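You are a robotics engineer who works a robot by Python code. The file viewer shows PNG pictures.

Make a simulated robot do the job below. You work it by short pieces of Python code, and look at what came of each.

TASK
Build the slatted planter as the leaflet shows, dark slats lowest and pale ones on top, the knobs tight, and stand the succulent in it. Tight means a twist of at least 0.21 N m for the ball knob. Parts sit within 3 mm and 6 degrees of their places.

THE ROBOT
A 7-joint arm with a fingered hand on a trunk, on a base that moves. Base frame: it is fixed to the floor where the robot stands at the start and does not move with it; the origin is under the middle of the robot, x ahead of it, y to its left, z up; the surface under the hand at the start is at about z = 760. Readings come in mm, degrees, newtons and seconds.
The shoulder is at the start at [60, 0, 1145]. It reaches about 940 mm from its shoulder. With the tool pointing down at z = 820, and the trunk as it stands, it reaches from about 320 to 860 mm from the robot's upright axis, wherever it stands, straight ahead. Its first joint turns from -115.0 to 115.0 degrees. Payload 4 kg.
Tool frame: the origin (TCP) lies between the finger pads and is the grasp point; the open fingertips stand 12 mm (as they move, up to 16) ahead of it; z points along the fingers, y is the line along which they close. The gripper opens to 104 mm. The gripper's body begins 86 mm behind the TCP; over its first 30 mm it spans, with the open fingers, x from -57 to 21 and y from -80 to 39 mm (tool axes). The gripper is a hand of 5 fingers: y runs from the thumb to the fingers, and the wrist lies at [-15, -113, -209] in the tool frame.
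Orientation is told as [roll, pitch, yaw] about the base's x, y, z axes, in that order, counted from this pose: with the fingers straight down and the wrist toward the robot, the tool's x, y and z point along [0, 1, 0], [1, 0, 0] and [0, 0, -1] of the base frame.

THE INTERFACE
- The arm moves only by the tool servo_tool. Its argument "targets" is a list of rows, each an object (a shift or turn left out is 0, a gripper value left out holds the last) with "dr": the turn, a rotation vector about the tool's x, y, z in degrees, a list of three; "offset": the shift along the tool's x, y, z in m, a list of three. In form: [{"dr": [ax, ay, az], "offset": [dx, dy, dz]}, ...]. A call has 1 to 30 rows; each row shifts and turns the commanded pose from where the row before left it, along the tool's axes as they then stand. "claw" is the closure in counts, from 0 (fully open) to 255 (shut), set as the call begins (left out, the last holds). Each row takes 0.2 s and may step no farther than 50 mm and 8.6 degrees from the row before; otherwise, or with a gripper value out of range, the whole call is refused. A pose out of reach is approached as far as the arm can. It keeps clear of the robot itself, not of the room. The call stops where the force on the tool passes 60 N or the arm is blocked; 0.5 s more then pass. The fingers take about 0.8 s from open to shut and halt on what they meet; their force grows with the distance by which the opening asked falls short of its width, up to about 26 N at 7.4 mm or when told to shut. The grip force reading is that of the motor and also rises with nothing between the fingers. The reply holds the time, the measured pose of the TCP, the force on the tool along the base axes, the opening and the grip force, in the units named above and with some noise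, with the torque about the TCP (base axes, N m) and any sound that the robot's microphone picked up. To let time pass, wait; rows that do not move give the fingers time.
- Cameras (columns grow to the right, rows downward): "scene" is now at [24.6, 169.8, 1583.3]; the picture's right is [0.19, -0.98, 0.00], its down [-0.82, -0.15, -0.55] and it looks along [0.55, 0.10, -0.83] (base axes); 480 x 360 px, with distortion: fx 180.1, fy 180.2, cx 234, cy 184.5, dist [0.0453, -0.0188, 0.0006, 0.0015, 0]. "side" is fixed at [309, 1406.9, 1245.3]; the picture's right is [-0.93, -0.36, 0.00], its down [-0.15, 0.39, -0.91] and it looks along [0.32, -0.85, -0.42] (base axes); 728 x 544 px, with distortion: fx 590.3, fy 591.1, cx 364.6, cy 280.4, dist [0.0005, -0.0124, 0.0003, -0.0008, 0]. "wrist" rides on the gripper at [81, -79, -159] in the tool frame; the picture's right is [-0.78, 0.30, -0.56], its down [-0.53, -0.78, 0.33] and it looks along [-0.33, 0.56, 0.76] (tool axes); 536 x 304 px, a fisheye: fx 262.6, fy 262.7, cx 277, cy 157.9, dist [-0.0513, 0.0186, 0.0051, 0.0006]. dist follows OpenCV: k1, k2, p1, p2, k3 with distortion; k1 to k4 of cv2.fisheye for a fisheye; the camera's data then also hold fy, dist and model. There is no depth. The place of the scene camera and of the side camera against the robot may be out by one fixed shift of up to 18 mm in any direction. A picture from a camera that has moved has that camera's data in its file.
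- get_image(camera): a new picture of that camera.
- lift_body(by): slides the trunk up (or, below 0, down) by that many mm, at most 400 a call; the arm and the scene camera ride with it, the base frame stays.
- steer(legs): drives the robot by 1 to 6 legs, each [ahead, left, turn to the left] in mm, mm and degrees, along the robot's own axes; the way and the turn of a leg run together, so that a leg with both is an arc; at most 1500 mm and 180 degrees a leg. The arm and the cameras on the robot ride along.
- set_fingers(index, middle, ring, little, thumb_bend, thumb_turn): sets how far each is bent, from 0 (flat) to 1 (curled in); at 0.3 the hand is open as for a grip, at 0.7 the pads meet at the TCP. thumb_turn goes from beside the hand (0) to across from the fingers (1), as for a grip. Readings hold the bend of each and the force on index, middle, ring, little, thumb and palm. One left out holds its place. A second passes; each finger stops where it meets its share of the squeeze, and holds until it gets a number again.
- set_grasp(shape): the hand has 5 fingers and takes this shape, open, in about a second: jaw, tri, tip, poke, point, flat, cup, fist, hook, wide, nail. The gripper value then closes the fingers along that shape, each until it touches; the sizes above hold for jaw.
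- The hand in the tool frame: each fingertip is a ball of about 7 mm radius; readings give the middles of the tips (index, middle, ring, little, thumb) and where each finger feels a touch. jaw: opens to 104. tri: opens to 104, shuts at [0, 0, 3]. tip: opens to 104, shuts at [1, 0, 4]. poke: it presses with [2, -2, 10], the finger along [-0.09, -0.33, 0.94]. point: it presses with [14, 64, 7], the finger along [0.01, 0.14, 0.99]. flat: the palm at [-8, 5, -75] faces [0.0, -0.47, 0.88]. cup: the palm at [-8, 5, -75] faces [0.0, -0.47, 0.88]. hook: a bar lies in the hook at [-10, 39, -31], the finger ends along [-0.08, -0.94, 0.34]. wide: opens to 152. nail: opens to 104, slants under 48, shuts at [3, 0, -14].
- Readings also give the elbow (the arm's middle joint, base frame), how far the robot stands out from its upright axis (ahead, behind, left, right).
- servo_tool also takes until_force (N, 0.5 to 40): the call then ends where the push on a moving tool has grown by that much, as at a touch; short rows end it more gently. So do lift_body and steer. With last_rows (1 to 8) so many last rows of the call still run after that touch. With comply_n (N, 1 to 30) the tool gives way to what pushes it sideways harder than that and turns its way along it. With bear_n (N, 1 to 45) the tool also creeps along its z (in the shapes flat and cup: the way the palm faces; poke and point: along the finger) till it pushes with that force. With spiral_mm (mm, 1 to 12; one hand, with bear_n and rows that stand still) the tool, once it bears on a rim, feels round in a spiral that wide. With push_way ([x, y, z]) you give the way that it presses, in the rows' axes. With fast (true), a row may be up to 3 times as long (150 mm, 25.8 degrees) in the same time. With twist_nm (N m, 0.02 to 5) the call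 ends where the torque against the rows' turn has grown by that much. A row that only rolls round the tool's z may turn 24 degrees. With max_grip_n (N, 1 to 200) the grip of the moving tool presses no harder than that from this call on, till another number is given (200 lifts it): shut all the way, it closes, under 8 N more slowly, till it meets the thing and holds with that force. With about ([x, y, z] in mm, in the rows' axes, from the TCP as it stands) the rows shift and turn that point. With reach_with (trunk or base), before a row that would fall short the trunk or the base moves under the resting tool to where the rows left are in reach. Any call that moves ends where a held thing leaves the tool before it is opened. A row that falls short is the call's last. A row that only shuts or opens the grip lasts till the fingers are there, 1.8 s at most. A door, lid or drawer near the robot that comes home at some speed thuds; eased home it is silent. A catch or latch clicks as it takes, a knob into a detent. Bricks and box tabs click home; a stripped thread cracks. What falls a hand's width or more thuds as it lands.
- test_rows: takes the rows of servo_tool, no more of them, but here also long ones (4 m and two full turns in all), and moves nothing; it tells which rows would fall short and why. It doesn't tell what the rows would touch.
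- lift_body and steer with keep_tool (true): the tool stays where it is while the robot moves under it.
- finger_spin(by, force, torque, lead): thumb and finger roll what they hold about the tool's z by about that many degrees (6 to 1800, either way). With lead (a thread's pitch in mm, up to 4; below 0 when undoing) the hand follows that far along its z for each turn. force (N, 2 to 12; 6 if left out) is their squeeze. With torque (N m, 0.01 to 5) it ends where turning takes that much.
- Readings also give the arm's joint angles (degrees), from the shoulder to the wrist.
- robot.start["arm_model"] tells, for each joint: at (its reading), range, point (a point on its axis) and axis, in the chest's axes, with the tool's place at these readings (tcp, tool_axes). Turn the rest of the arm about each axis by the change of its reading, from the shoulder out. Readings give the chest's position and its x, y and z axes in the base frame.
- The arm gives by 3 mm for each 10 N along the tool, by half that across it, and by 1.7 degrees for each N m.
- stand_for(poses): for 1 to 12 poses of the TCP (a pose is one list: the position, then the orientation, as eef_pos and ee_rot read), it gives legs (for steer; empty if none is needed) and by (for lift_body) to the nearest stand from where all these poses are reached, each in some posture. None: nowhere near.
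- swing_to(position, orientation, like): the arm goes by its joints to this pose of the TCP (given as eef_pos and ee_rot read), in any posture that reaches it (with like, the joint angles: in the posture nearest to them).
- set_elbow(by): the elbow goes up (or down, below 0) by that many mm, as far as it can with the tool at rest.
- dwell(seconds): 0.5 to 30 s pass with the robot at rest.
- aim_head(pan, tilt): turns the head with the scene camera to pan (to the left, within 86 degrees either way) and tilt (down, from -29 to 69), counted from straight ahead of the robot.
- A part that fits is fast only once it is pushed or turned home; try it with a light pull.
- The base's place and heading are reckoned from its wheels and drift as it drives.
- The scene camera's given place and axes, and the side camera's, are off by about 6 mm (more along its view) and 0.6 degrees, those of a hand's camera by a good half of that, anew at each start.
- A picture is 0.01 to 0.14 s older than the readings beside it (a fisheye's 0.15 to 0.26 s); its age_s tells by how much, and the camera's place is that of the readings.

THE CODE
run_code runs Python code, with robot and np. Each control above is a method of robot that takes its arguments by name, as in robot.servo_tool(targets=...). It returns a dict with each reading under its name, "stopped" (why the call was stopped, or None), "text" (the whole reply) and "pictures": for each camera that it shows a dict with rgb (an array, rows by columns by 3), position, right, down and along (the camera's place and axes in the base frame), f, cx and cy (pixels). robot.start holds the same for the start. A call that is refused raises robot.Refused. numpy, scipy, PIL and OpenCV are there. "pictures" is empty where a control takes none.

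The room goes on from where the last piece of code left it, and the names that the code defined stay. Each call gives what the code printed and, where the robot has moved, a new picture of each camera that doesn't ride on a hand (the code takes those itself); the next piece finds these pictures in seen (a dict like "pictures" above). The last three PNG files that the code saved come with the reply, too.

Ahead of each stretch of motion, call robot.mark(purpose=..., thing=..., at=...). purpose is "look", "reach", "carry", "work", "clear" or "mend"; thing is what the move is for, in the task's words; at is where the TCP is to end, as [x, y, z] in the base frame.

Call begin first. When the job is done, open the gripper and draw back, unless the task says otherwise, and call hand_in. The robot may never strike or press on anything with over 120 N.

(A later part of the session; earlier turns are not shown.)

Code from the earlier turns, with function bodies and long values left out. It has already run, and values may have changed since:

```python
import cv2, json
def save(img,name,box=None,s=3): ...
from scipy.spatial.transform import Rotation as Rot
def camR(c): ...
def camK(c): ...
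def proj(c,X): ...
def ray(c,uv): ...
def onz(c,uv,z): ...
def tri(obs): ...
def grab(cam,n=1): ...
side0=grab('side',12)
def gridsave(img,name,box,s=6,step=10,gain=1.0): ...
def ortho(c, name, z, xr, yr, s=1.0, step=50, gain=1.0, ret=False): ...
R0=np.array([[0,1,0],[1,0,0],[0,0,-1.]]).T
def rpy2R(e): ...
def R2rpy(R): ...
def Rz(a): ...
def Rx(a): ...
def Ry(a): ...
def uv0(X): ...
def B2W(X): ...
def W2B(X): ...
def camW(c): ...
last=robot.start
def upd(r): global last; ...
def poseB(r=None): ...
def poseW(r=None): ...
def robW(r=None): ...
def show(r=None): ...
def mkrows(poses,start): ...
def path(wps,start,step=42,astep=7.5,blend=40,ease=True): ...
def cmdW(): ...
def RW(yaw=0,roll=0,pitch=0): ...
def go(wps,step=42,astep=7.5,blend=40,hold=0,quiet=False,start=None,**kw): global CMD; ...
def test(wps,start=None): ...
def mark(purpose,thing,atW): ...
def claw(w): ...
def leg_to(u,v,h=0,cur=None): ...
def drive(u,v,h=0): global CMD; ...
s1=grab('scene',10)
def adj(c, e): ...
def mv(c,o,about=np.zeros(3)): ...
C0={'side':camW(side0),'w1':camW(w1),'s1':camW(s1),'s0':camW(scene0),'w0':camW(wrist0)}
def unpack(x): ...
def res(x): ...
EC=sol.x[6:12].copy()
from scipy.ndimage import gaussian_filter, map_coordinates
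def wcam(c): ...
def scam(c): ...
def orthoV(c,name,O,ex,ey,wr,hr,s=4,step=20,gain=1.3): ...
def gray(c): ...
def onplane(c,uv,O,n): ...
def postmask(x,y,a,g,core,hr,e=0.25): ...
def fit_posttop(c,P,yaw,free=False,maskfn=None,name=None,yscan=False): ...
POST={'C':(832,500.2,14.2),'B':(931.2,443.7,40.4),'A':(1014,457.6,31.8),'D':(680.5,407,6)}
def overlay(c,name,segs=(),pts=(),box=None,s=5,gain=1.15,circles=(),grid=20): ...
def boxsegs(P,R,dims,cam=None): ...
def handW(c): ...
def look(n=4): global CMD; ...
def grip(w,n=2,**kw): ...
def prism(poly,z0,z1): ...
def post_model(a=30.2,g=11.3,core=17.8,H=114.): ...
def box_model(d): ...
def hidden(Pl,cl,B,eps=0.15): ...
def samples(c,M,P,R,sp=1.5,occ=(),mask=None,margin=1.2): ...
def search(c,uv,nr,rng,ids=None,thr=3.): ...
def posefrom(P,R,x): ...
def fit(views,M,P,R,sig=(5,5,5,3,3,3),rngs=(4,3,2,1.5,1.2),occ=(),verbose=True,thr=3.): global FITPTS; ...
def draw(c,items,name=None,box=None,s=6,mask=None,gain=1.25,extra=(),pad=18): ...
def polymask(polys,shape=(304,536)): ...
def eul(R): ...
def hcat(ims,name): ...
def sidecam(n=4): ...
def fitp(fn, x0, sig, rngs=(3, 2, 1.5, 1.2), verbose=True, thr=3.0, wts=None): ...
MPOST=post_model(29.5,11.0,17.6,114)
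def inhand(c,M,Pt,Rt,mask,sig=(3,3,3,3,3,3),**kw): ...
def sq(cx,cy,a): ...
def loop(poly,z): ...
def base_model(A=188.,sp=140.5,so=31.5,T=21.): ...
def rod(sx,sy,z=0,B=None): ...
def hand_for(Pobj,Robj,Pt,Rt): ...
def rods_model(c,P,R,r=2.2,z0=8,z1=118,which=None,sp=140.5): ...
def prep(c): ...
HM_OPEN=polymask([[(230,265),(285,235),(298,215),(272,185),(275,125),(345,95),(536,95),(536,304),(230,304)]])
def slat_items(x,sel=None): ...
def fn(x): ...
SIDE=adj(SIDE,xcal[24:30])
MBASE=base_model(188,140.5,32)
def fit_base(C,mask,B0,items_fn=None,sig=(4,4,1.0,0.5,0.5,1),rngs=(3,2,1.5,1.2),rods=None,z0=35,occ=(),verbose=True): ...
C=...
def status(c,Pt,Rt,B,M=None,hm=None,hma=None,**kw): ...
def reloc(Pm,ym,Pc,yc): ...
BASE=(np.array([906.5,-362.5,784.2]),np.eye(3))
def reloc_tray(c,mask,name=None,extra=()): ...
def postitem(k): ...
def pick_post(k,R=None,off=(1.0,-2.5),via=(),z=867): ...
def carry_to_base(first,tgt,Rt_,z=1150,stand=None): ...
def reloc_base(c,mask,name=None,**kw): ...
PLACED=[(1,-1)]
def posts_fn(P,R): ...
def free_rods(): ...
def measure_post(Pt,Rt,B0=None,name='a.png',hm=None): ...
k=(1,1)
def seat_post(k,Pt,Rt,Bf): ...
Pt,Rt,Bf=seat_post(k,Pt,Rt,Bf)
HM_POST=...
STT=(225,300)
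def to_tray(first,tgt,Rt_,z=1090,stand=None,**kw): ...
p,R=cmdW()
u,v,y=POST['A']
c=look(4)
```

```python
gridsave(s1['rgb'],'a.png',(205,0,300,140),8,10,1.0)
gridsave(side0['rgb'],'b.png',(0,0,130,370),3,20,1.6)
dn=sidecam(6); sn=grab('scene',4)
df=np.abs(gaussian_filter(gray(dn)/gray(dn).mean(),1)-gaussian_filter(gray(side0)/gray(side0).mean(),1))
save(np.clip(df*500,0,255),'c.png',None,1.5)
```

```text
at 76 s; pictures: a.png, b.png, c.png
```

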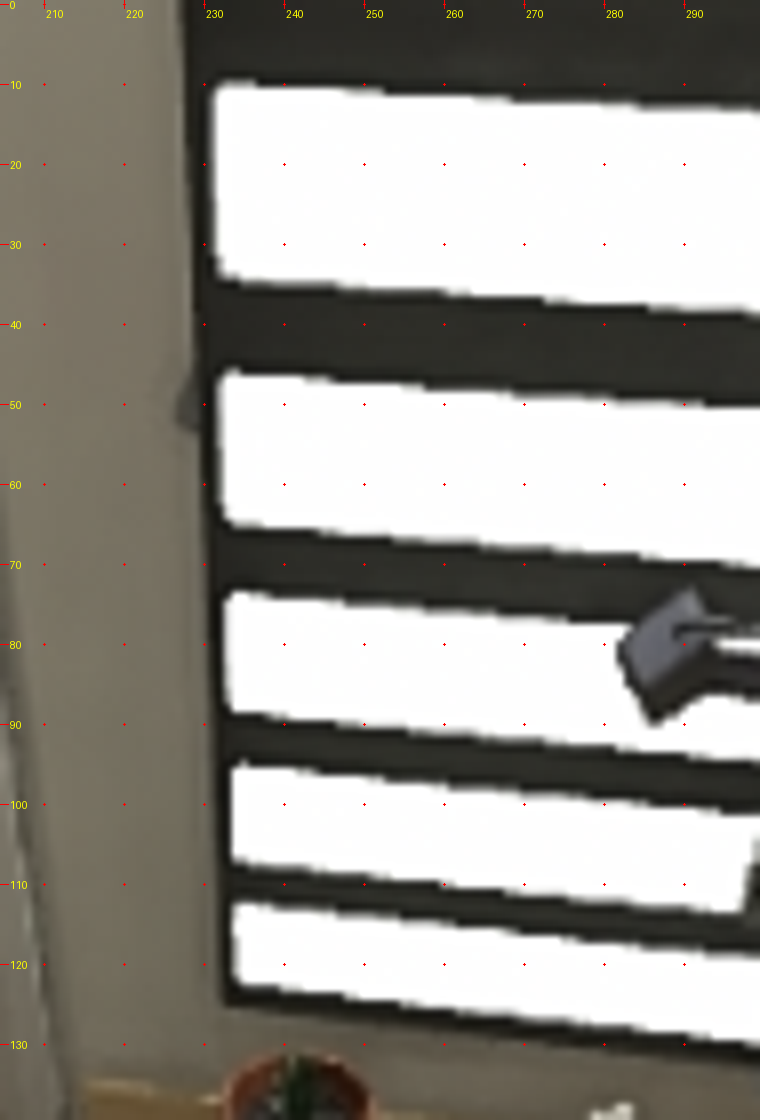

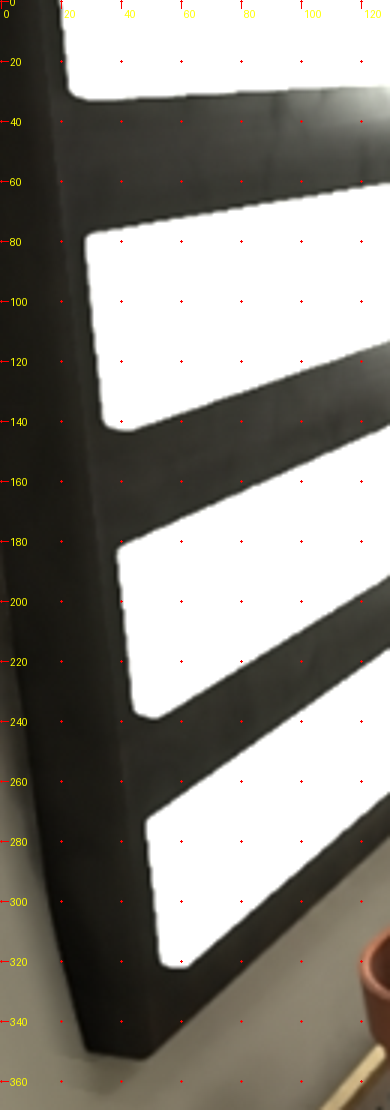

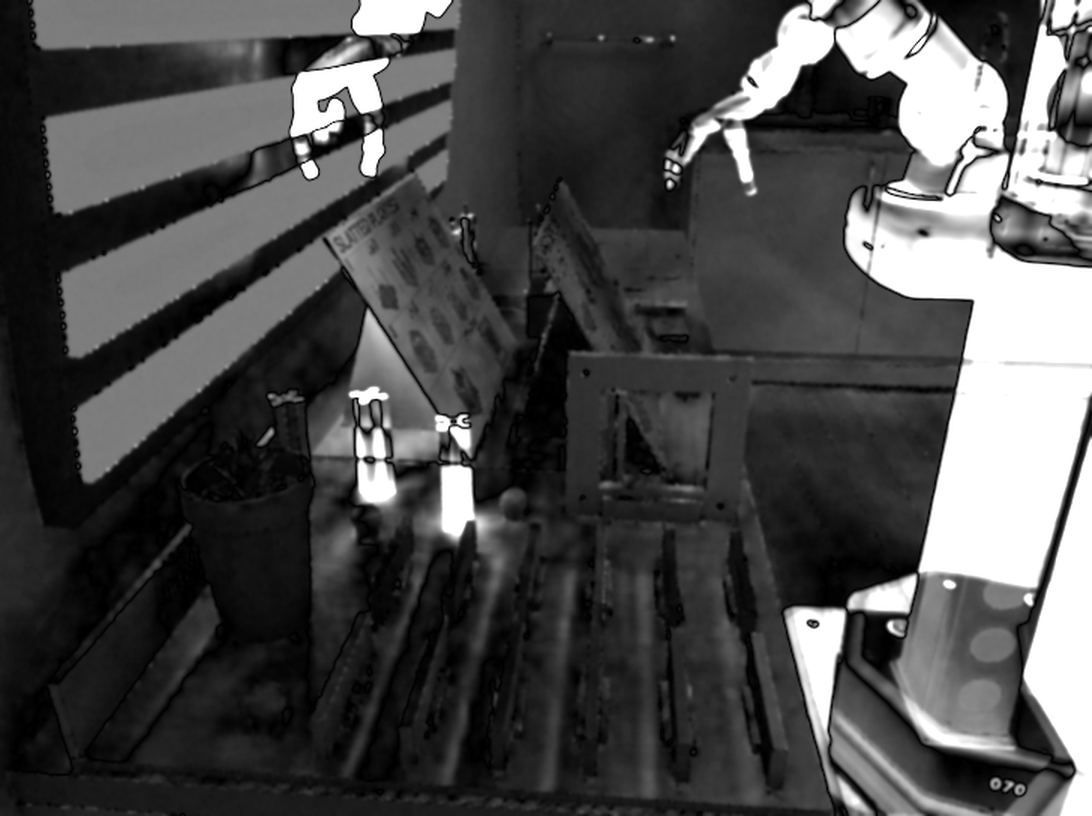

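```python
S1=C['s1'] if isinstance(C,dict) and 's1' in C else adj(C0['s1'],EC)
for a,b in [((232.3,125),(48,352)),((234,112.3),(48,273)),((233.6,95),(38.5,182)),((232.6,73.5),(28,77.5)),((232.4,65),(22.5,31))]:
    print(tri([(S1,a),(SIDE,b)]))
p,R=poseW(); print(p+R@np.array([-51.9,25.1,-81.9]))
```

```text
(array([1073.65,  737.99,  894.71]), [[0.0, -0.0], [0.2, 0.1]])
(array([1060.31,  725.76,  985.71]), [[0.0, -0.0], [0.0, 0.0]])
(array([1047.92,  725.39, 1084.69]), [[-0.0, -0.0], [0.0, 0.1]])
(array([1034.16,  726.9 , 1183.8 ]), [[0.0, 0.0], [-0.1, -0.1]])
(array([1028.53,  726.81, 1220.82]), [[-0.1, -0.8], [2.1, 3.0]])
[1037.7   252.65 1171.36]
at 76 s; pictures: none, as the robot has not moved
```

```python
def winlim(z): return 1073.6-0.137*(z-895)
# spheres that outline the hand (tool frame): centre, radius
HAND=np.array([[-47,17,-83,10],[-42,22,-50,9],[-27,27,-42,9],[10,28,-85,12],[-12,28,-85,12],[3,38,-38,9],[0,31,3,8],[0,-32,3,8],[3,-42,-20,9],[8,-42,-50,13],[8,-35,-85,16],[-42,-20,-110,16],[5,-20,-115,18],[-18,-65,-140,38],[81,-79,-162,26],[50,-95,-185,15],[-15,-113,-209,50]],float)
def winmargin(p,R):
    Q=p+HAND[:,:3]@R.T; return float((winlim(Q[:,2])-Q[:,0]-HAND[:,3]).min())
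def tilt(R,a): return R@Ry(a)   # about the pinch axis
p,R=poseW(); print('now',winmargin(p,R))
RA=tilt(RW(-58.2),15); print('hand axis',RA[:,2])
u,v,y=POST['A']
for q in ([930,v,1090],[985,v,980],[u,v,927],[u,v,867]): print(q,winmargin(np.array(q),RA))
print((np.array([u,v,867])+HAND[:,:3]@RA.T)[:,1]-HAND[:,3])
```

```text
now -2.614504039702524
hand axis [ 0.22  0.14 -0.97]
[930, 457.6, 1090] 77.3439209405467
[985, 457.6, 980] 37.41392094054686
[1014, 457.6, 927] 15.674920940546826
[1014, 457.6, 867] 23.894920940546854
[397.91 401.71 406.18 415.3  404.1  412.65 423.66 477.21 483.09 477.55 463.83 422.22 443.46 446.59 517.88 523.56 467.5 ]
at 76 s; pictures: none, as the robot has not moved
```

```python
CMD=None; p,R=cmdW()
mark('mend','corner post',[930,290,1090])
r=go([(p+[-45,0,0],R),([930,p[1],1090],RA)],step=30,blend=30)
mark('reach','corner post',[u,v,867])
r=drive(*STT)
c=look(4); reloc_tray(c,HM_OPEN,'b.png',[postitem('A')])
```

```text
t 79.3 W [ 928.23  285.88 1090.1 ] [ 15.1    0.   -58.04] F [ 0.36 -0.53 -0.3 ] T [-0.01  0.03  0.  ] w 48.7 g 0.1 ff [0.1, 0.1, 0.0, 0.0, 0.0, 0.0] STOP None
    ["joints allow a turn about the tool's z of: [60.0, -190.0]", 'stops so far: 1']
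leg [ -2.4 169.6   0.1] rob [229.14 303.85  -0.04]
t 81.2 W [ 924.7   458.92 1090.1 ] [ 15.1    0.   -57.84] F [ 0.05 -0.54 -0.3 ] T [ 0.01 -0.02  0.  ] w 48.7 g 0.1 ff [0.0, 0.0, 0.1, 0.0, 0.1, 0.0] STOP None
    ['stops so far: 1']
  fitp n 127 med|r| 0.31 
   x  [0.5  0.95 0.04 0.15] 
   sd [2.16 2.74 0.53 1.4 ]
  reloc shift [-0.5  -0.95] turn -0.04 rob [228.35 303.26  -0.08]
at 81 s; pictures: scene, side, b.png
```

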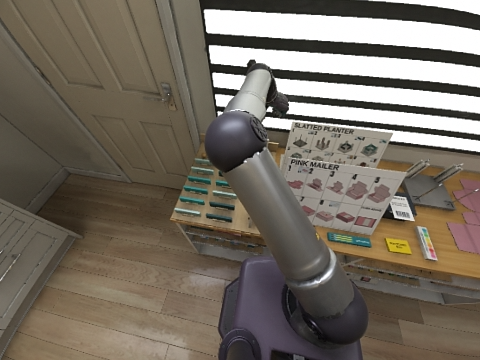

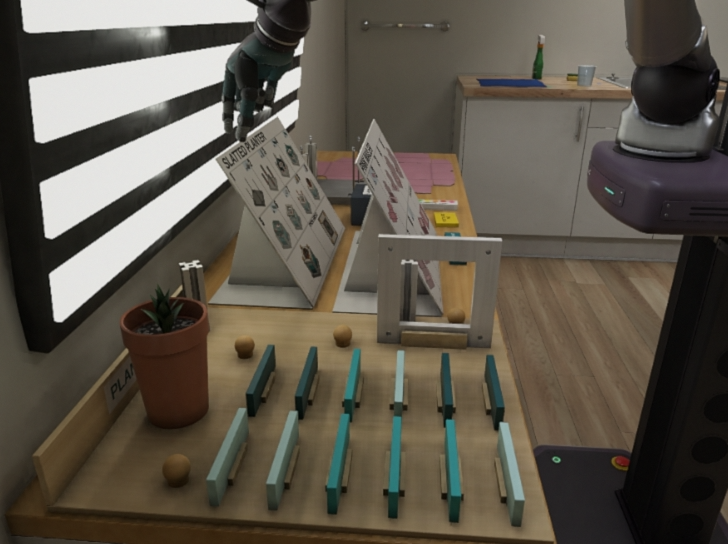

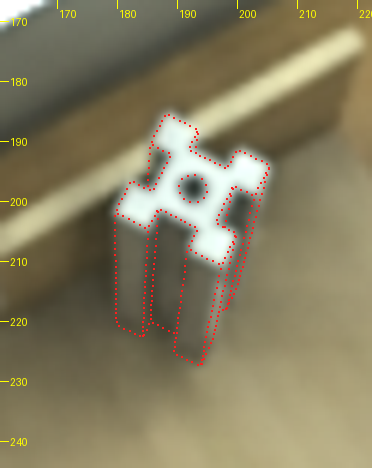

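```python
u,v,y=POST['A']
tgt=np.array([u,v,868])-RW(-58.2)@np.array([1.5,-3,0])
r=go([([985,v,975],RA),(tgt+[0,0,42],RA),(tgt,RA)],step=32,blend=20,hold=2)
c=look(4); Cc=wcam(c); p,Rh=handW(c)
P,Q=fit([(Cc,HM_OPEN)],MPOST,[u,v,884.2],Rz(-58.2),sig=(3,3,0.5,0.3,0.3,2)); print('post',P,eul(Q),'in tool',Rh.T@(P-p),'rel',RW(-58.2).T@(P-p))
draw(Cc,[(MPOST,P,Q)],'a.png',mask=HM_OPEN,pad=40);
```

```text
t 84.2 W [1013.47  454.55  865.8 ] [ 15.1    0.   -57.88] F [-0.54 -0.05  0.  ] T [ 0.02 -0.05  0.04] w 48.7 g 0.2 ff [0.0, 0.0, 0.0, 0.0, 0.0, 0.0] STOP None
    ['mean force: [0.16, 0.25, -0.21]', "joints allow a turn about the tool's z of: [20.0, -140.0]", 'stops so far: 1']
  fit n 240 med|r| 0.2 dx [ 0.85 -0.65  0.42  0.1   0.04 -0.13] sd [0.08 0.2  0.42 0.2  0.11 0.29]
post [1014.85  456.95  884.62] [  0.02   0.11 -58.33] in tool [  6.56  -2.23 -16.65] rel [  1.97  -2.24 -17.78]
at 84 s; pictures: scene, side, a.png
```

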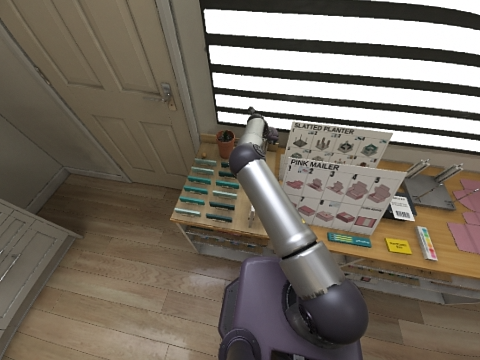

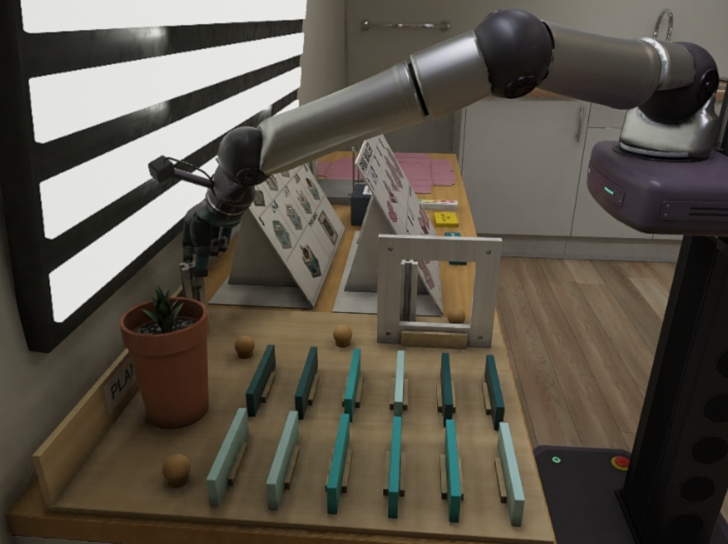

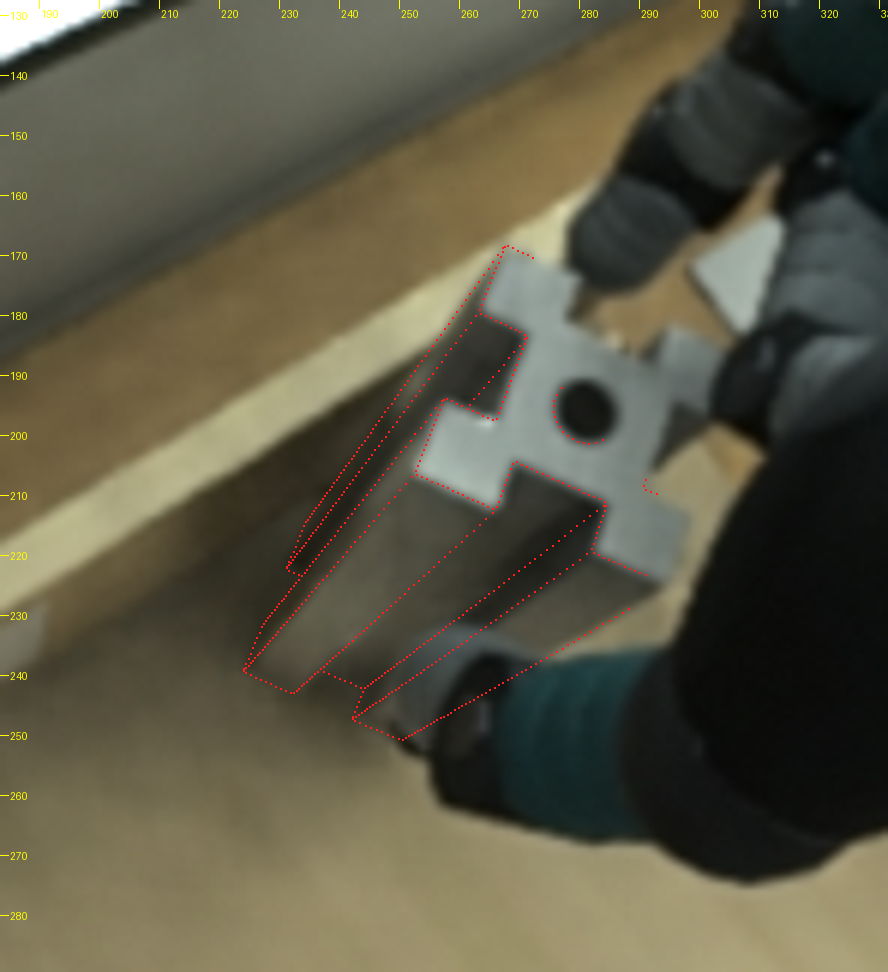

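```python
def checkpath(wps,start=None):
    ps=path([(np.array(a,float),b) for a,b in wps],start or cmdW(),15,3,50); return round(min(winmargin(*q) for q in ps),1)
r=grip(None,1,max_grip_n=10)
Pt,Rt=Rh.T@(P-p),Rh.T@Q
c=look(3); Pt,Rt=inhand(c,MPOST,Pt,Rt,HM_POST,sig=(3,3,0.7,3,3,3)); print(Pt,eul(RA@Rt))
mark('carry','corner post',[838,-435,876])
p,R=cmdW()
first=[(p+[-3,0,40],R),([950,p[1],1040],R),([890,p[1]-10,1150],tilt(RW(-30),15))]
print(checkpath(first))
r=carry_to_base(first,[830,-433],tilt(RW(0),15))
c=look(4)
Pt,Rt=inhand(c,MPOST,Pt,Rt,HM_POST,sig=(3,3,0.7,3,3,3)); print(Pt,eul(tilt(RW(0),15)@Rt),Pt+Rt@[0,0,-114])
def heldmask(c,M,Pt,Rt,dil=3):
    p,R=handW(c); C=wcam(c); uv=proj(C,(M['S'].reshape(-1,3)@Rt.T+Pt)@R.T+p)
    m=np.zeros((304,536),np.uint8); cv2.fillConvexPoly(m,cv2.convexHull(uv.astype(np.float32)).astype(np.int32),1)
    return cv2.dilate(m,np.ones((2*dil+1,2*dil+1),np.uint8))>0
HM_ALL=HM_POST|heldmask(c,MPOST,Pt,Rt)
reloc_base(c,HM_ALL,'a.png',items_fn=posts_fn,rods=free_rods())
```

```text
t 86.0 W [1013.61  454.3   865.7 ] [ 15.1    0.   -57.88] F [-0.25 -0.13  0.7 ] T [0.   0.   0.04] w 21.1 g 10.3 ff [8.2, 0.0, 0.0, 0.1, 8.5, 0.0] STOP None
    ['mean force: [0.05, 0.03, 0.08]', 'touch: [[1.0, 10.8, 1.8], -, -, -, [0.0, -14.5, 3.0]]', "joints allow a turn about the tool's z of: [20.0, -140.0]", 'stops so far: 1']
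  fit n 184 med|r| 0.2 dx [-0.53  1.81 -0.17 -0.99 -0.49  0.63] sd [0.16 0.39 0.64 0.27 0.13 0.35]
[  7.01  -4.05 -16.35] [ -0.25  -0.99 -58.01]
23.0
t 91.1 W [ 831.06   19.87 1151.3 ] [14.9   0.   -0.38] F [-0.15 -0.16 -1.  ] T [ 0.01 -0.   -0.02] w 19.8 g 10.3 ff [9.6, 0.1, 0.1, 0.1, 11.5, 0.0] STOP None
    ['touch: [[0.9, 10.4, 2.3], -, -, -, [-0.6, -13.2, 2.2]]', "joints allow a turn about the tool's z of: [120.0, -60.0]", 'stops so far: 1']
leg [  -3.  -453.5    0.1] rob [ 221.38 -148.92    0.62]
t 93.7 W [ 830.57 -425.82 1151.6 ] [15.    0.1   0.32] F [ 0.45 -0.24 -1.3 ] T [ 0.05  0.02 -0.01] w 19.8 g 10.0 ff [9.7, 0.0, 0.0, 0.1, 11.4, 0.0] STOP None
    ['touch: [[0.7, 10.9, 2.9], -, -, -, [-0.3, -12.7, 2.1]]', 'stops so far: 1']
  fit n 145 med|r| 0.56 dx [-0.48  0.93  0.08 -0.21  0.46 -1.98] sd [0.33 0.16 0.63 0.16 0.33 0.46]
[  7.93  -4.53 -16.19] [-0.46 -0.54 -1.79] [-22.49  -3.48  93.67]
  fitp n 438 med|r| 0.19 
   x  [-1.6   3.48 -1.72 -0.   -0.01  0.07] 
   sd [0.16 0.13 0.66 0.05 0.05 0.08]
  reloc shift [ 1.6  -3.48] turn -0.07 rob [ 223.24 -151.57    0.55]
at 94 s; pictures: scene, side, a.png
```

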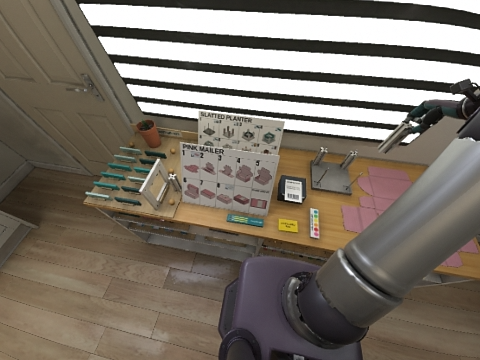

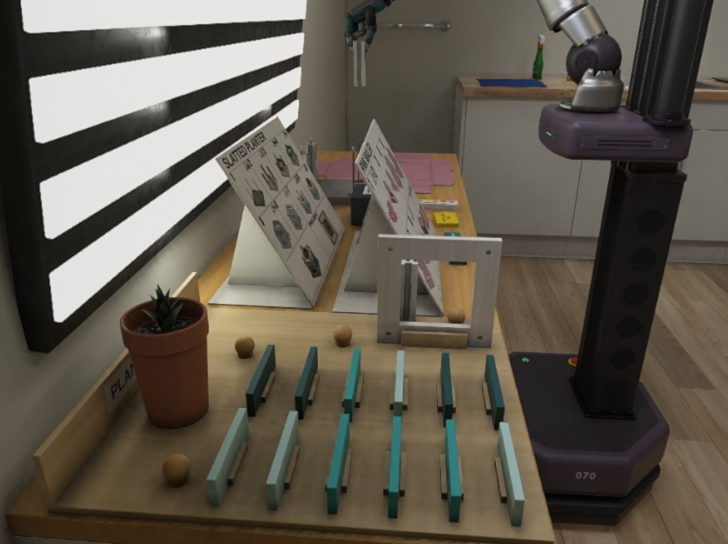

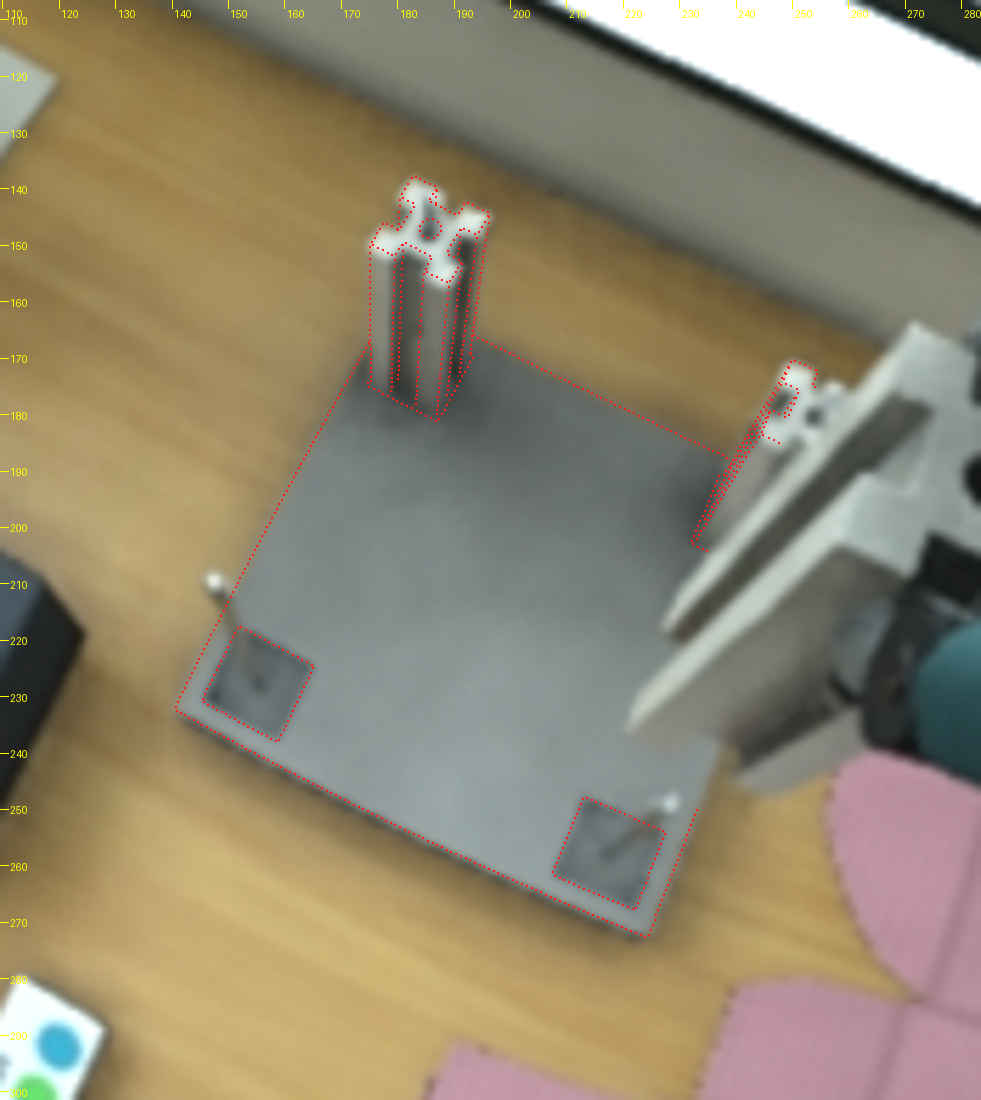

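```python
def inhand_ms(c,M,Pt,Rt,mask,sig,n=10,sp=(1.5,1.5,0.5),sa=(1.5,1.5,2),seed=0,name=None):
    rng=np.random.default_rng(seed); p,R=handW(c); C=prep(wcam(c)); best=None
    for i in range(n):
        P0=p+R@Pt; Q0=R@Rt
        if i: P0=P0+R@(rng.normal(size=3)*sp); Q0=Rot.from_rotvec(R@(rng.normal(size=3)*sa),degrees=True).as_matrix()@Q0
        P,Q=fit([(C,mask)],M,P0,Q0,sig=sig,verbose=False)
        pts,dirs,ids=samples(C,M,P,Q,mask=mask); uv=proj(C,pts@Q.T+P); t=proj(C,(pts+0.1*dirs)@Q.T+P)-uv; t/=np.linalg.norm(t,axis=1,keepdims=True)
        d,w=search(C,uv,np.c_[-t[:,1],t[:,0]],1.2); sc=(w*np.exp(-0.5*(d/0.35)**2)).sum()-0.5*((R.T@(P-p)-Pt)[2]/1.0)**2
        if best is None or sc>best[0]: best=(sc,P,Q,len(d))
    sc,P,Q,nn=best; print('  ms score',round(sc,1),'of',nn)
    if name: draw(C,[(M,P,Q)],name,pad=20,s=9)
    return R.T@(P-p),R.T@Q
Pt,Rt=inhand_ms(c,MPOST,Pt,Rt,HM_POST,(3,3,0.7,3,3,3),name='a.png'); print(Pt,eul(tilt(RW(0),15)@Rt),Pt+Rt@[0,0,-114])
```

```text
ms score 142.7 of 316
[  6.99  -4.3  -16.32] [ 2.17 -1.57  1.  ] [-18.26  -1.26  94.8 ]
at 94 s; pictures: a.png
```

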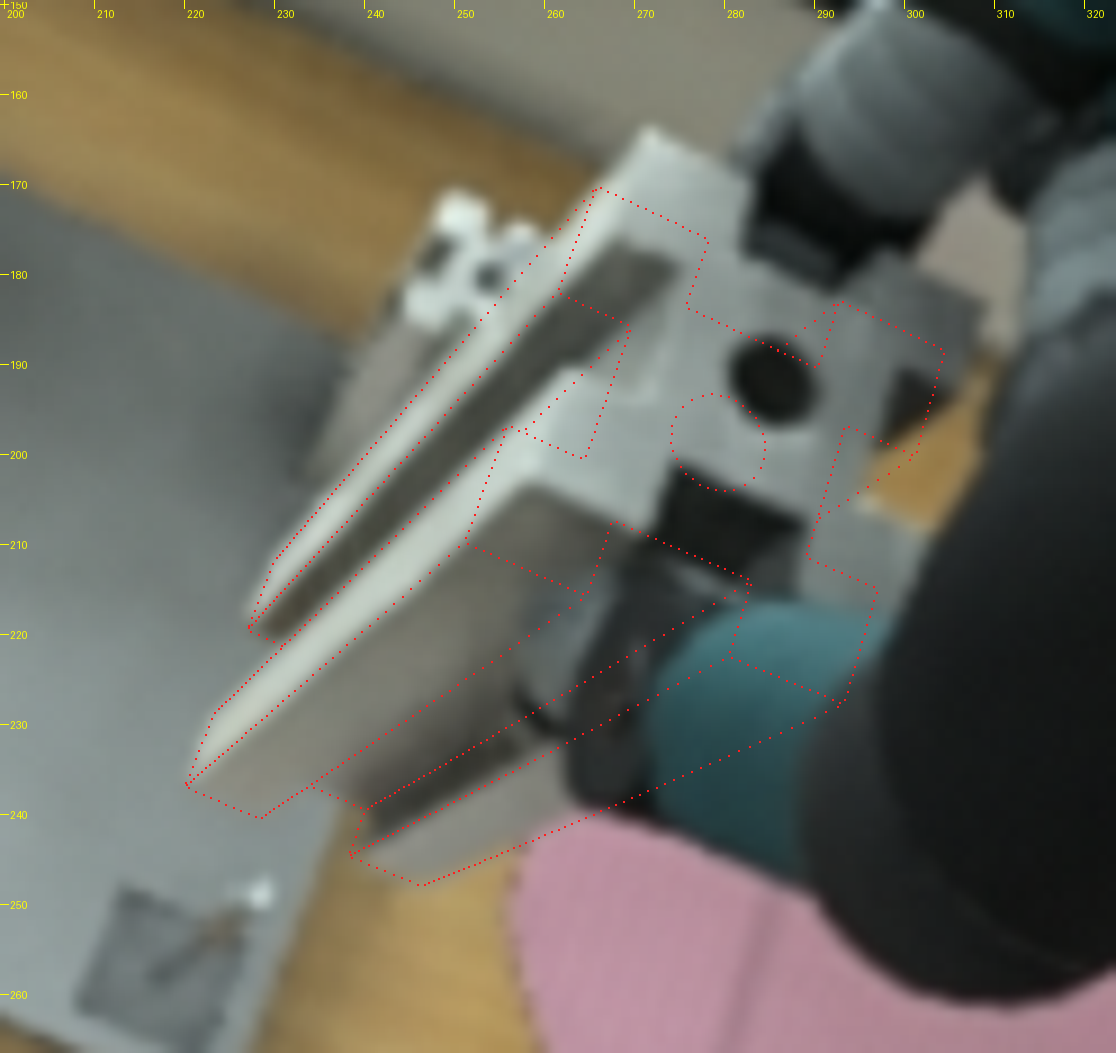

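```python
p,R=handW(c); Cc=wcam(c)
ax=Rt[:,2]
for dz in (4,6,8,10): print(dz,proj(Cc,p+R@(Pt+ax*dz)))
Pt,Rt=inhand_ms(c,MPOST,Pt+ax*8,Rt,HM_POST,(3,3,3,3,3,3),sp=(1.5,1.5,1.5),name='a.png'); print(Pt,eul(tilt(RW(0),15)@Rt),Pt+Rt@[0,0,-114])
print(last['fingertips'],last['bend'])
```

```text
4 [[281.73 196.85]]
6 [[282.95 195.9 ]]
8 [[284.2  194.93]]
10 [[285.48 193.94]]
  ms score 214.6 of 330
[  6.26   0.1  -20.08] [3.19 1.09 1.73] [-17.14  -2.26  91.47]
[[0.8, 13.0, 3.1], [-8.4, -2.0, -58.3], [-25.4, -5.2, -65.1], [-37.2, -5.9, -70.5], [0.0, -13.8, 1.7]] [0.65, 1.0, 1.0, 1.0, 0.63, 1.0]
at 94 s; pictures: a.png
```

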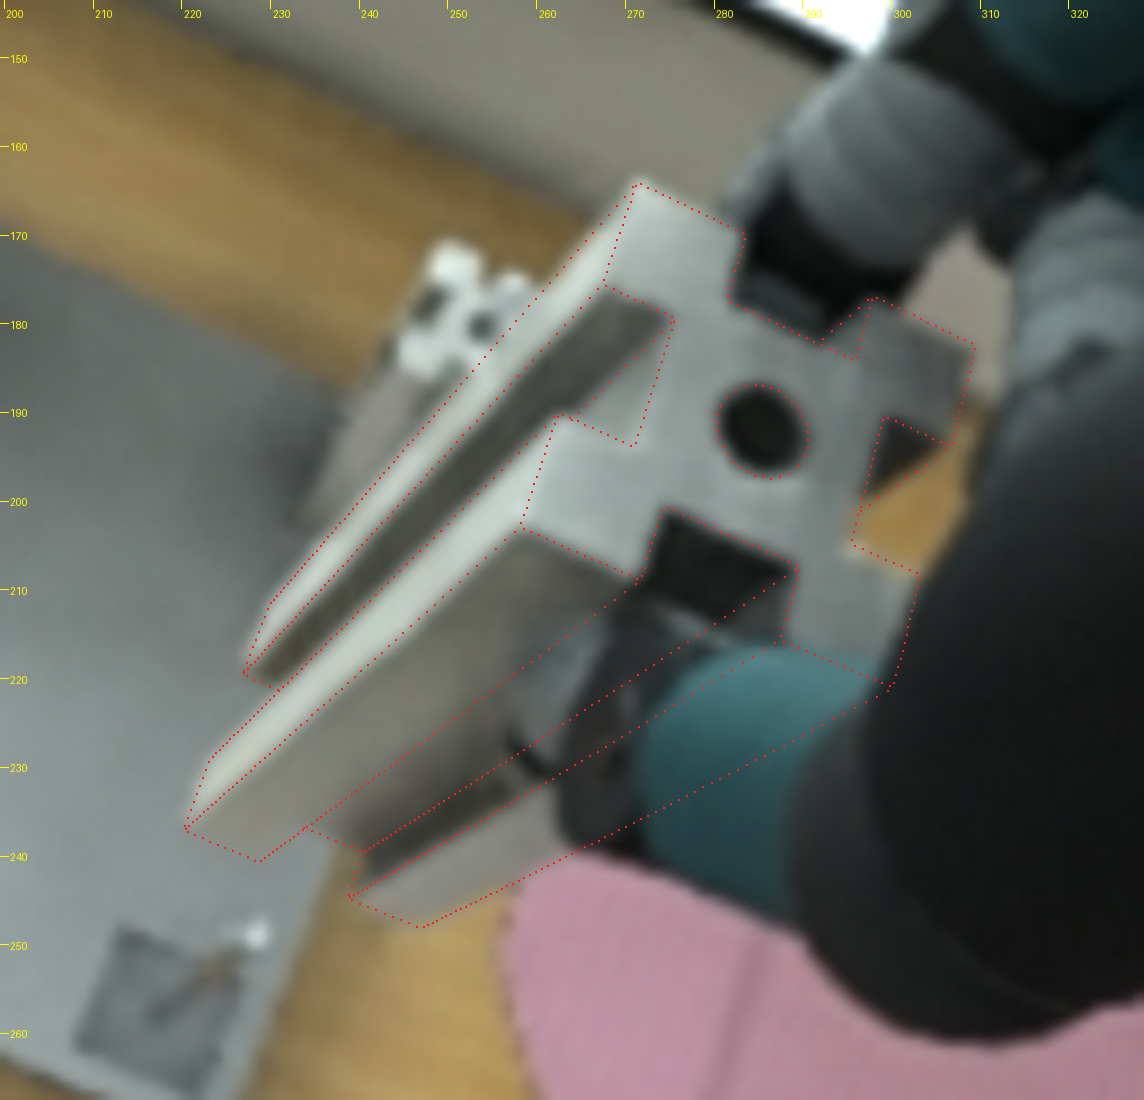

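```python
def measure_post(Pt,Rt,B0=None,name='a.png'):
    global HM_ALL
    c=look(5); C=wcam(c); p,R=handW(c)
    a,b=inhand_ms(c,MPOST,Pt,Rt,HM_POST,(3,3,1,3,3,3),n=4)
    HM_ALL=HM_POST|heldmask(c,MPOST,a,b,2)
    Bf=fit_base(C,HM_ALL,B0 or BASE,items_fn=posts_fn,rods=free_rods(),sig=(4,4,1,0.25,0.25,1))
    top=Bf[1].T@(p+R@a-Bf[0]); bot=Bf[1].T@(p+R@(a+b@[0,0,-114])-Bf[0])
    print('inhand',a,eul(R0@b),'| base',Bf[0],eul(Bf[1]),'\n top',top,'bottom',bot,'post rot',eul(Bf[1].T@R@b))
    if name: draw(C,[(MBASE,*Bf),(MPOST,p+R@a,R@b)]+posts_fn(*Bf)+([(rods_model(C,*Bf,2.5,z0=10,z1=130,which=free_rods()),*Bf)] if free_rods() else []),name,pad=20)
    return a,b,Bf
def posts_fn(P,R): return [(MPOST,P+R@np.array([sx*70.25,sy*70.25,110.3]),R) for sx,sy in PLACED]
k=(-1,-1)
t1=hand_for(rod(*k,132+7+114),BASE[1],Pt,Rt)
r=go([(t1[0]+[0,0,40],t1[1]),t1],step=32,hold=2)
Pt,Rt,Bf=measure_post(Pt,Rt)
```

```text
t 95.4 W [ 835.87 -434.97 1018.9 ] [11.6  -1.   -1.55] F [ 0.37  0.2  -1.2 ] T [ 0.02  0.02 -0.04] w 19.8 g 10.0 ff [9.7, 0.0, 0.0, 0.0, 11.5, 0.0] STOP None
    ['mean force: [0.34, -0.24, -0.87]', 'touch: [[0.8, 10.6, 1.7], -, -, -, [0.1, -12.5, 2.3]]', "joints allow a turn about the tool's z of: [140.0, -80.0]", 'stops so far: 1']
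  ms score 242.3 of 333
  fitp n 789 med|r| 0.23 
   x  [-0.96  5.09 -1.66  0.05 -0.21  0.07] 
   sd [0.11 0.09 0.28 0.1  0.12 0.06]
inhand [  6.1    0.29 -19.8 ] [-11.58   1.53   1.23] | base [ 905.54 -357.41  782.54] [ 0.05 -0.21  0.07] 
 top [-68.9  -74.57 257.48] bottom [-69.61 -74.32 143.48] post rot [ 0.12  0.36 -0.14]
at 95 s; pictures: scene, side, a.png
```

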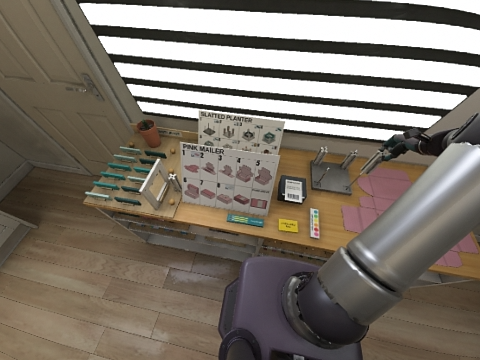

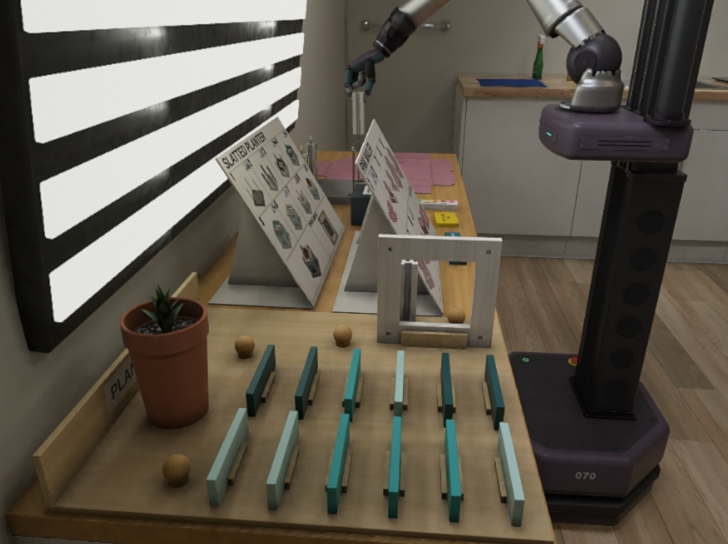

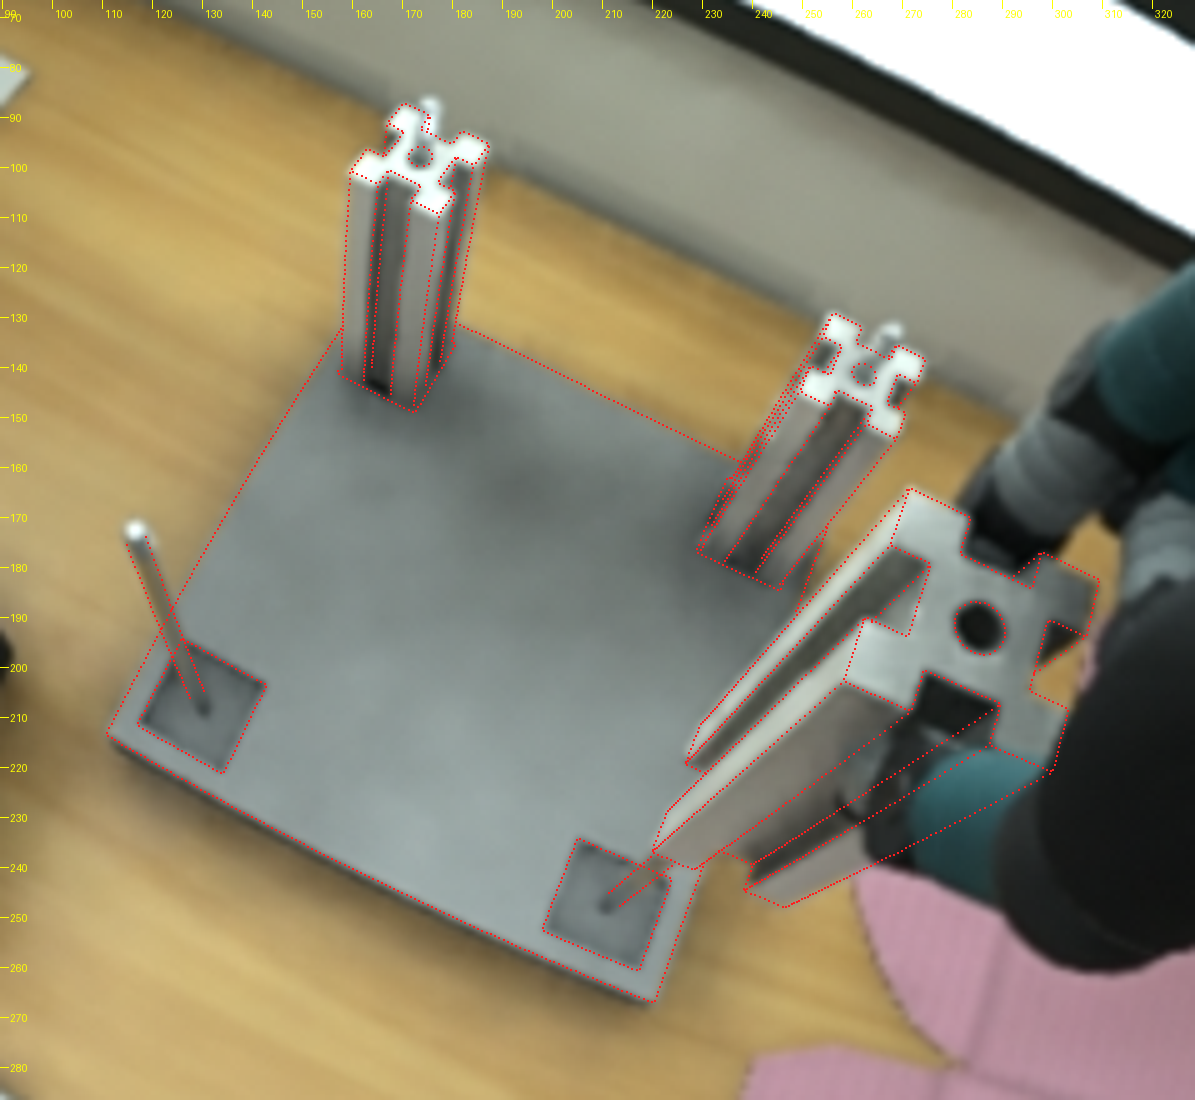

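```python
def align_post(k,Pt,Rt,Bf,tol=0.9,h=3.5):
    t1=hand_for(rod(*k,132+h+114,Bf),Bf[1],Pt,Rt)
    go([t1],step=4,astep=1.5,hold=2)
    Pt,Rt,Bf=measure_post(Pt,Rt,Bf)
    p,R=cmdW(); e=(rod(*k,132,Bf)-(p+R@(Pt+Rt@[0,0,-114]))); print('miss',e)
    return Pt,Rt,Bf,e
def start_post(e):
    p,R=cmdW(); d=np.r_[e[:2],0]
    return go([(p+d+[0,0,-1],R),(p+d+[0,0,e[2]-18],R)],step=4,until_force=3,hold=1,blend=0.1)
Pt,Rt,Bf,e=align_post(k,Pt,Rt,Bf)
if np.hypot(*e[:2])<1.6:
    r=start_post(e); Pt,Rt,Bf=measure_post(Pt,Rt,Bf)
```

```text
t 96.7 W [ 834.33 -431.46 1009.  ] [11.8  -1.6  -1.55] F [-1.01 -0.21 -0.8 ] T [0.02 0.04 0.01] w 19.8 g 10.1 ff [9.7, 0.0, 0.1, 0.0, 11.5, 0.0] STOP None
    ['mean force: [0.23, -0.27, -0.7]', 'touch: [[1.3, 10.4, 1.9], -, -, -, [1.1, -13.1, 1.2]]', "joints allow a turn about the tool's z of: [150.0, -80.0]", 'stops so far: 1']
  ms score 239.1 of 333
  fitp n 781 med|r| 0.23 
   x  [ 0.66  0.59  0.11  0.01 -0.17  0.06] 
   sd [0.11 0.09 0.25 0.09 0.11 0.06]
inhand [  6.03   0.33 -19.73] [-11.52   1.55   1.16] | base [ 906.19 -356.82  782.65] [ 0.06 -0.39  0.12] 
 top [-69.94 -70.73 248.5 ] bottom [-70.17 -70.28 134.5 ] post rot [ 0.23  0.12 -0.21]
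miss [-0.06  0.03 -2.5 ]
t 98.6 W [ 833.35 -431.58  990.5 ] [11.8  -1.5  -1.45] F [-0.74  0.33 -1.1 ] T [-0.01  0.01 -0.04] w 19.8 g 10.1 ff [9.7, 0.0, 0.1, 0.0, 11.6, 0.0] STOP None
    ['touch: [[1.0, 10.6, 2.0], -, -, -, [-0.2, -13.2, 1.9]]', "joints allow a turn about the tool's z of: [150.0, -80.0]", 'stops so far: 1']
  ms score 238.6 of 334
  fitp n 833 med|r| 0.22 
   x  [ 1.2  -1.34 -0.82 -0.07 -0.04 -0.06] 
   sd [0.11 0.08 0.24 0.09 0.11 0.06]
inhand [  6.17   0.17 -20.01] [-11.55   1.45   1.11] | base [ 907.39 -358.16  781.82] [-0.01 -0.43  0.06] 
 top [-70.61 -70.76 228.68] bottom [-70.56 -70.34 114.68] post rot [ 0.21 -0.03 -0.2 ]
at 99 s; pictures: scene, side, a.png
```

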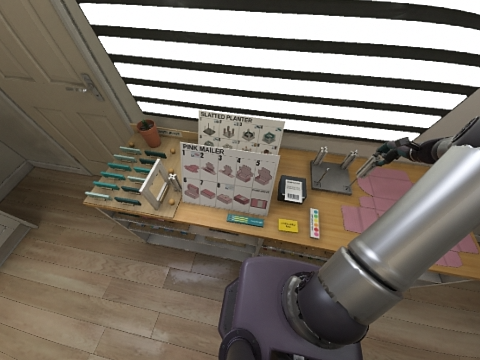

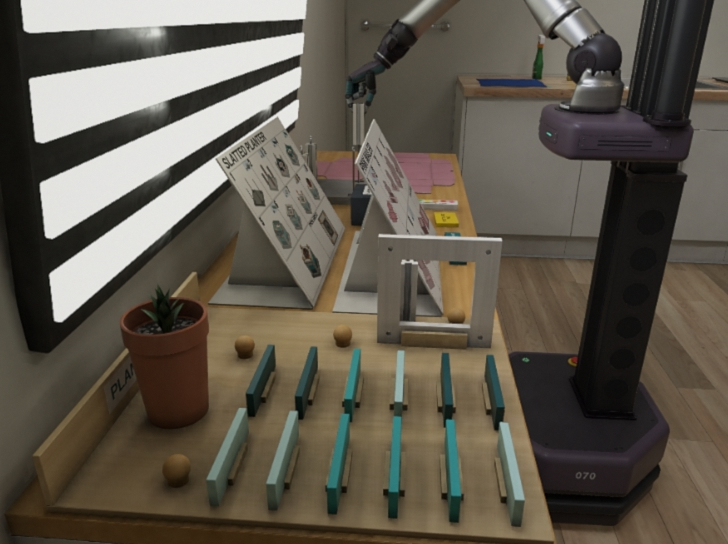

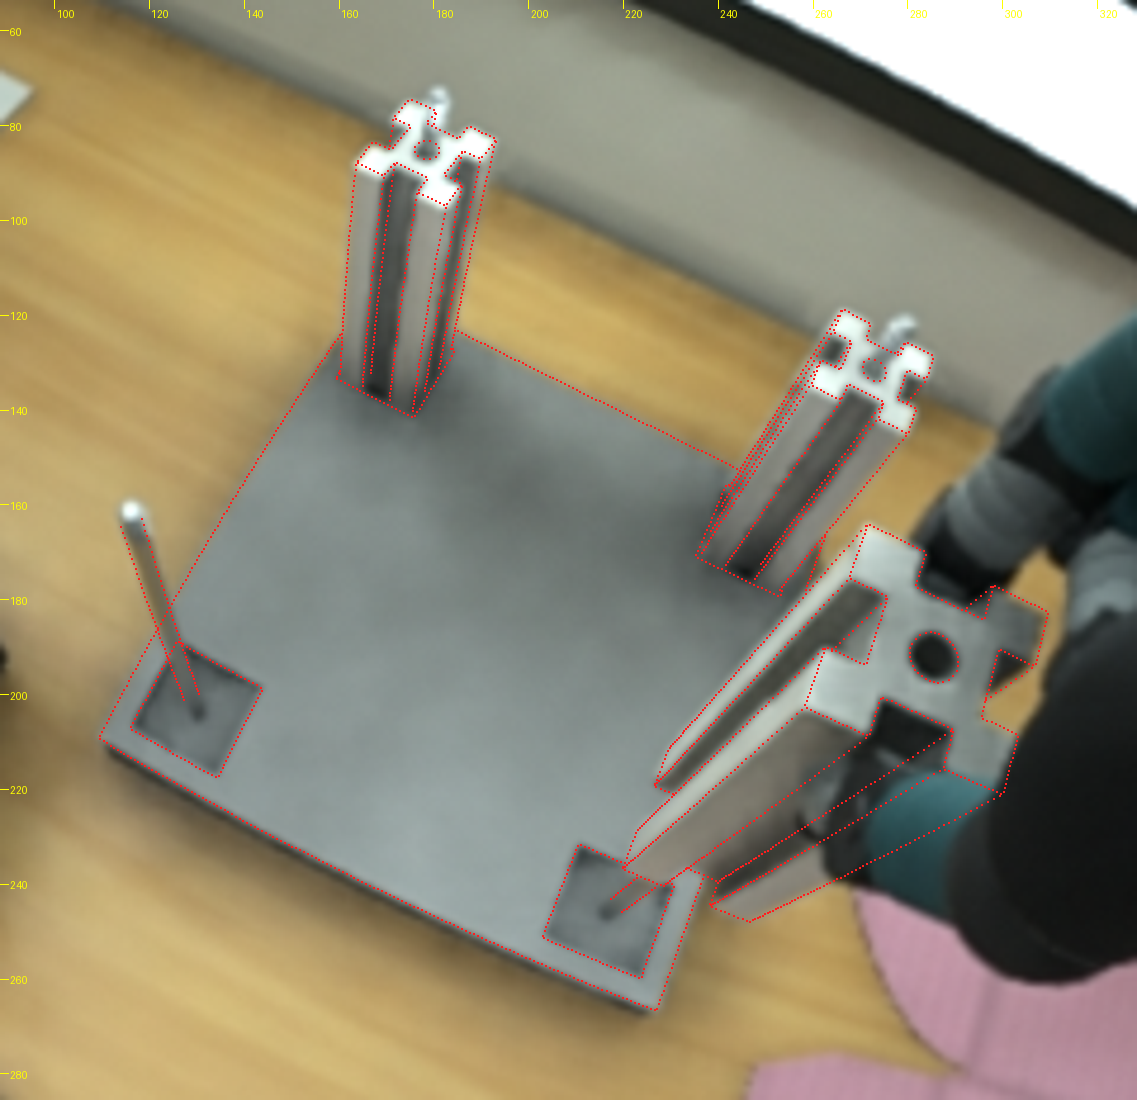

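```python
p,R=cmdW()
r=go([(p+[0.5,0.3,-124],R)],step=6,until_force=5)
Pt,Rt,Bf=measure_post(Pt,Rt,(Bf[0],np.eye(3)))
```

```text
t 104.3 W [ 834.92 -429.87  873.2 ] [11.8  -1.5  -1.55] F [ 1.14 -0.04  1.3 ] T [-0.04  0.01  0.  ] w 19.8 g 10.1 ff [10.5, 0.1, 0.0, 0.1, 13.9, 0.0] STOP stopped in row 22: the force on the tool changed by as much as was asked; the commanded pose now lies on the row's line, as far along as the tool got
    ['touch: [[1.1, 10.3, 2.1], -, -, -, [-0.3, -13.2, 2.2]]', "joints allow a turn about the tool's z of: [150.0, -80.0]", 'stops so far: 1', "stopped in row 22: the force on the tool changed by as much as was asked; the commanded pose now lies on the row's line, as far along as the tool got"]
  ms score 227.2 of 333
  fitp n 1190 med|r| 0.3 
   x  [-1.69 -0.    1.04  0.21 -0.24  0.06] 
   sd [0.09 0.06 0.14 0.05 0.08 0.05]
inhand [  6.18   0.06 -19.71] [-11.79   1.69   1.14] | base [ 905.71 -358.17  782.87] [ 0.21 -0.24  0.06] 
 top [-70.15 -70.32 112.12] bottom [-70.36 -70.76  -1.88] post rot [-0.22  0.1  -0.22]
at 104 s; pictures: scene, side, a.png
```

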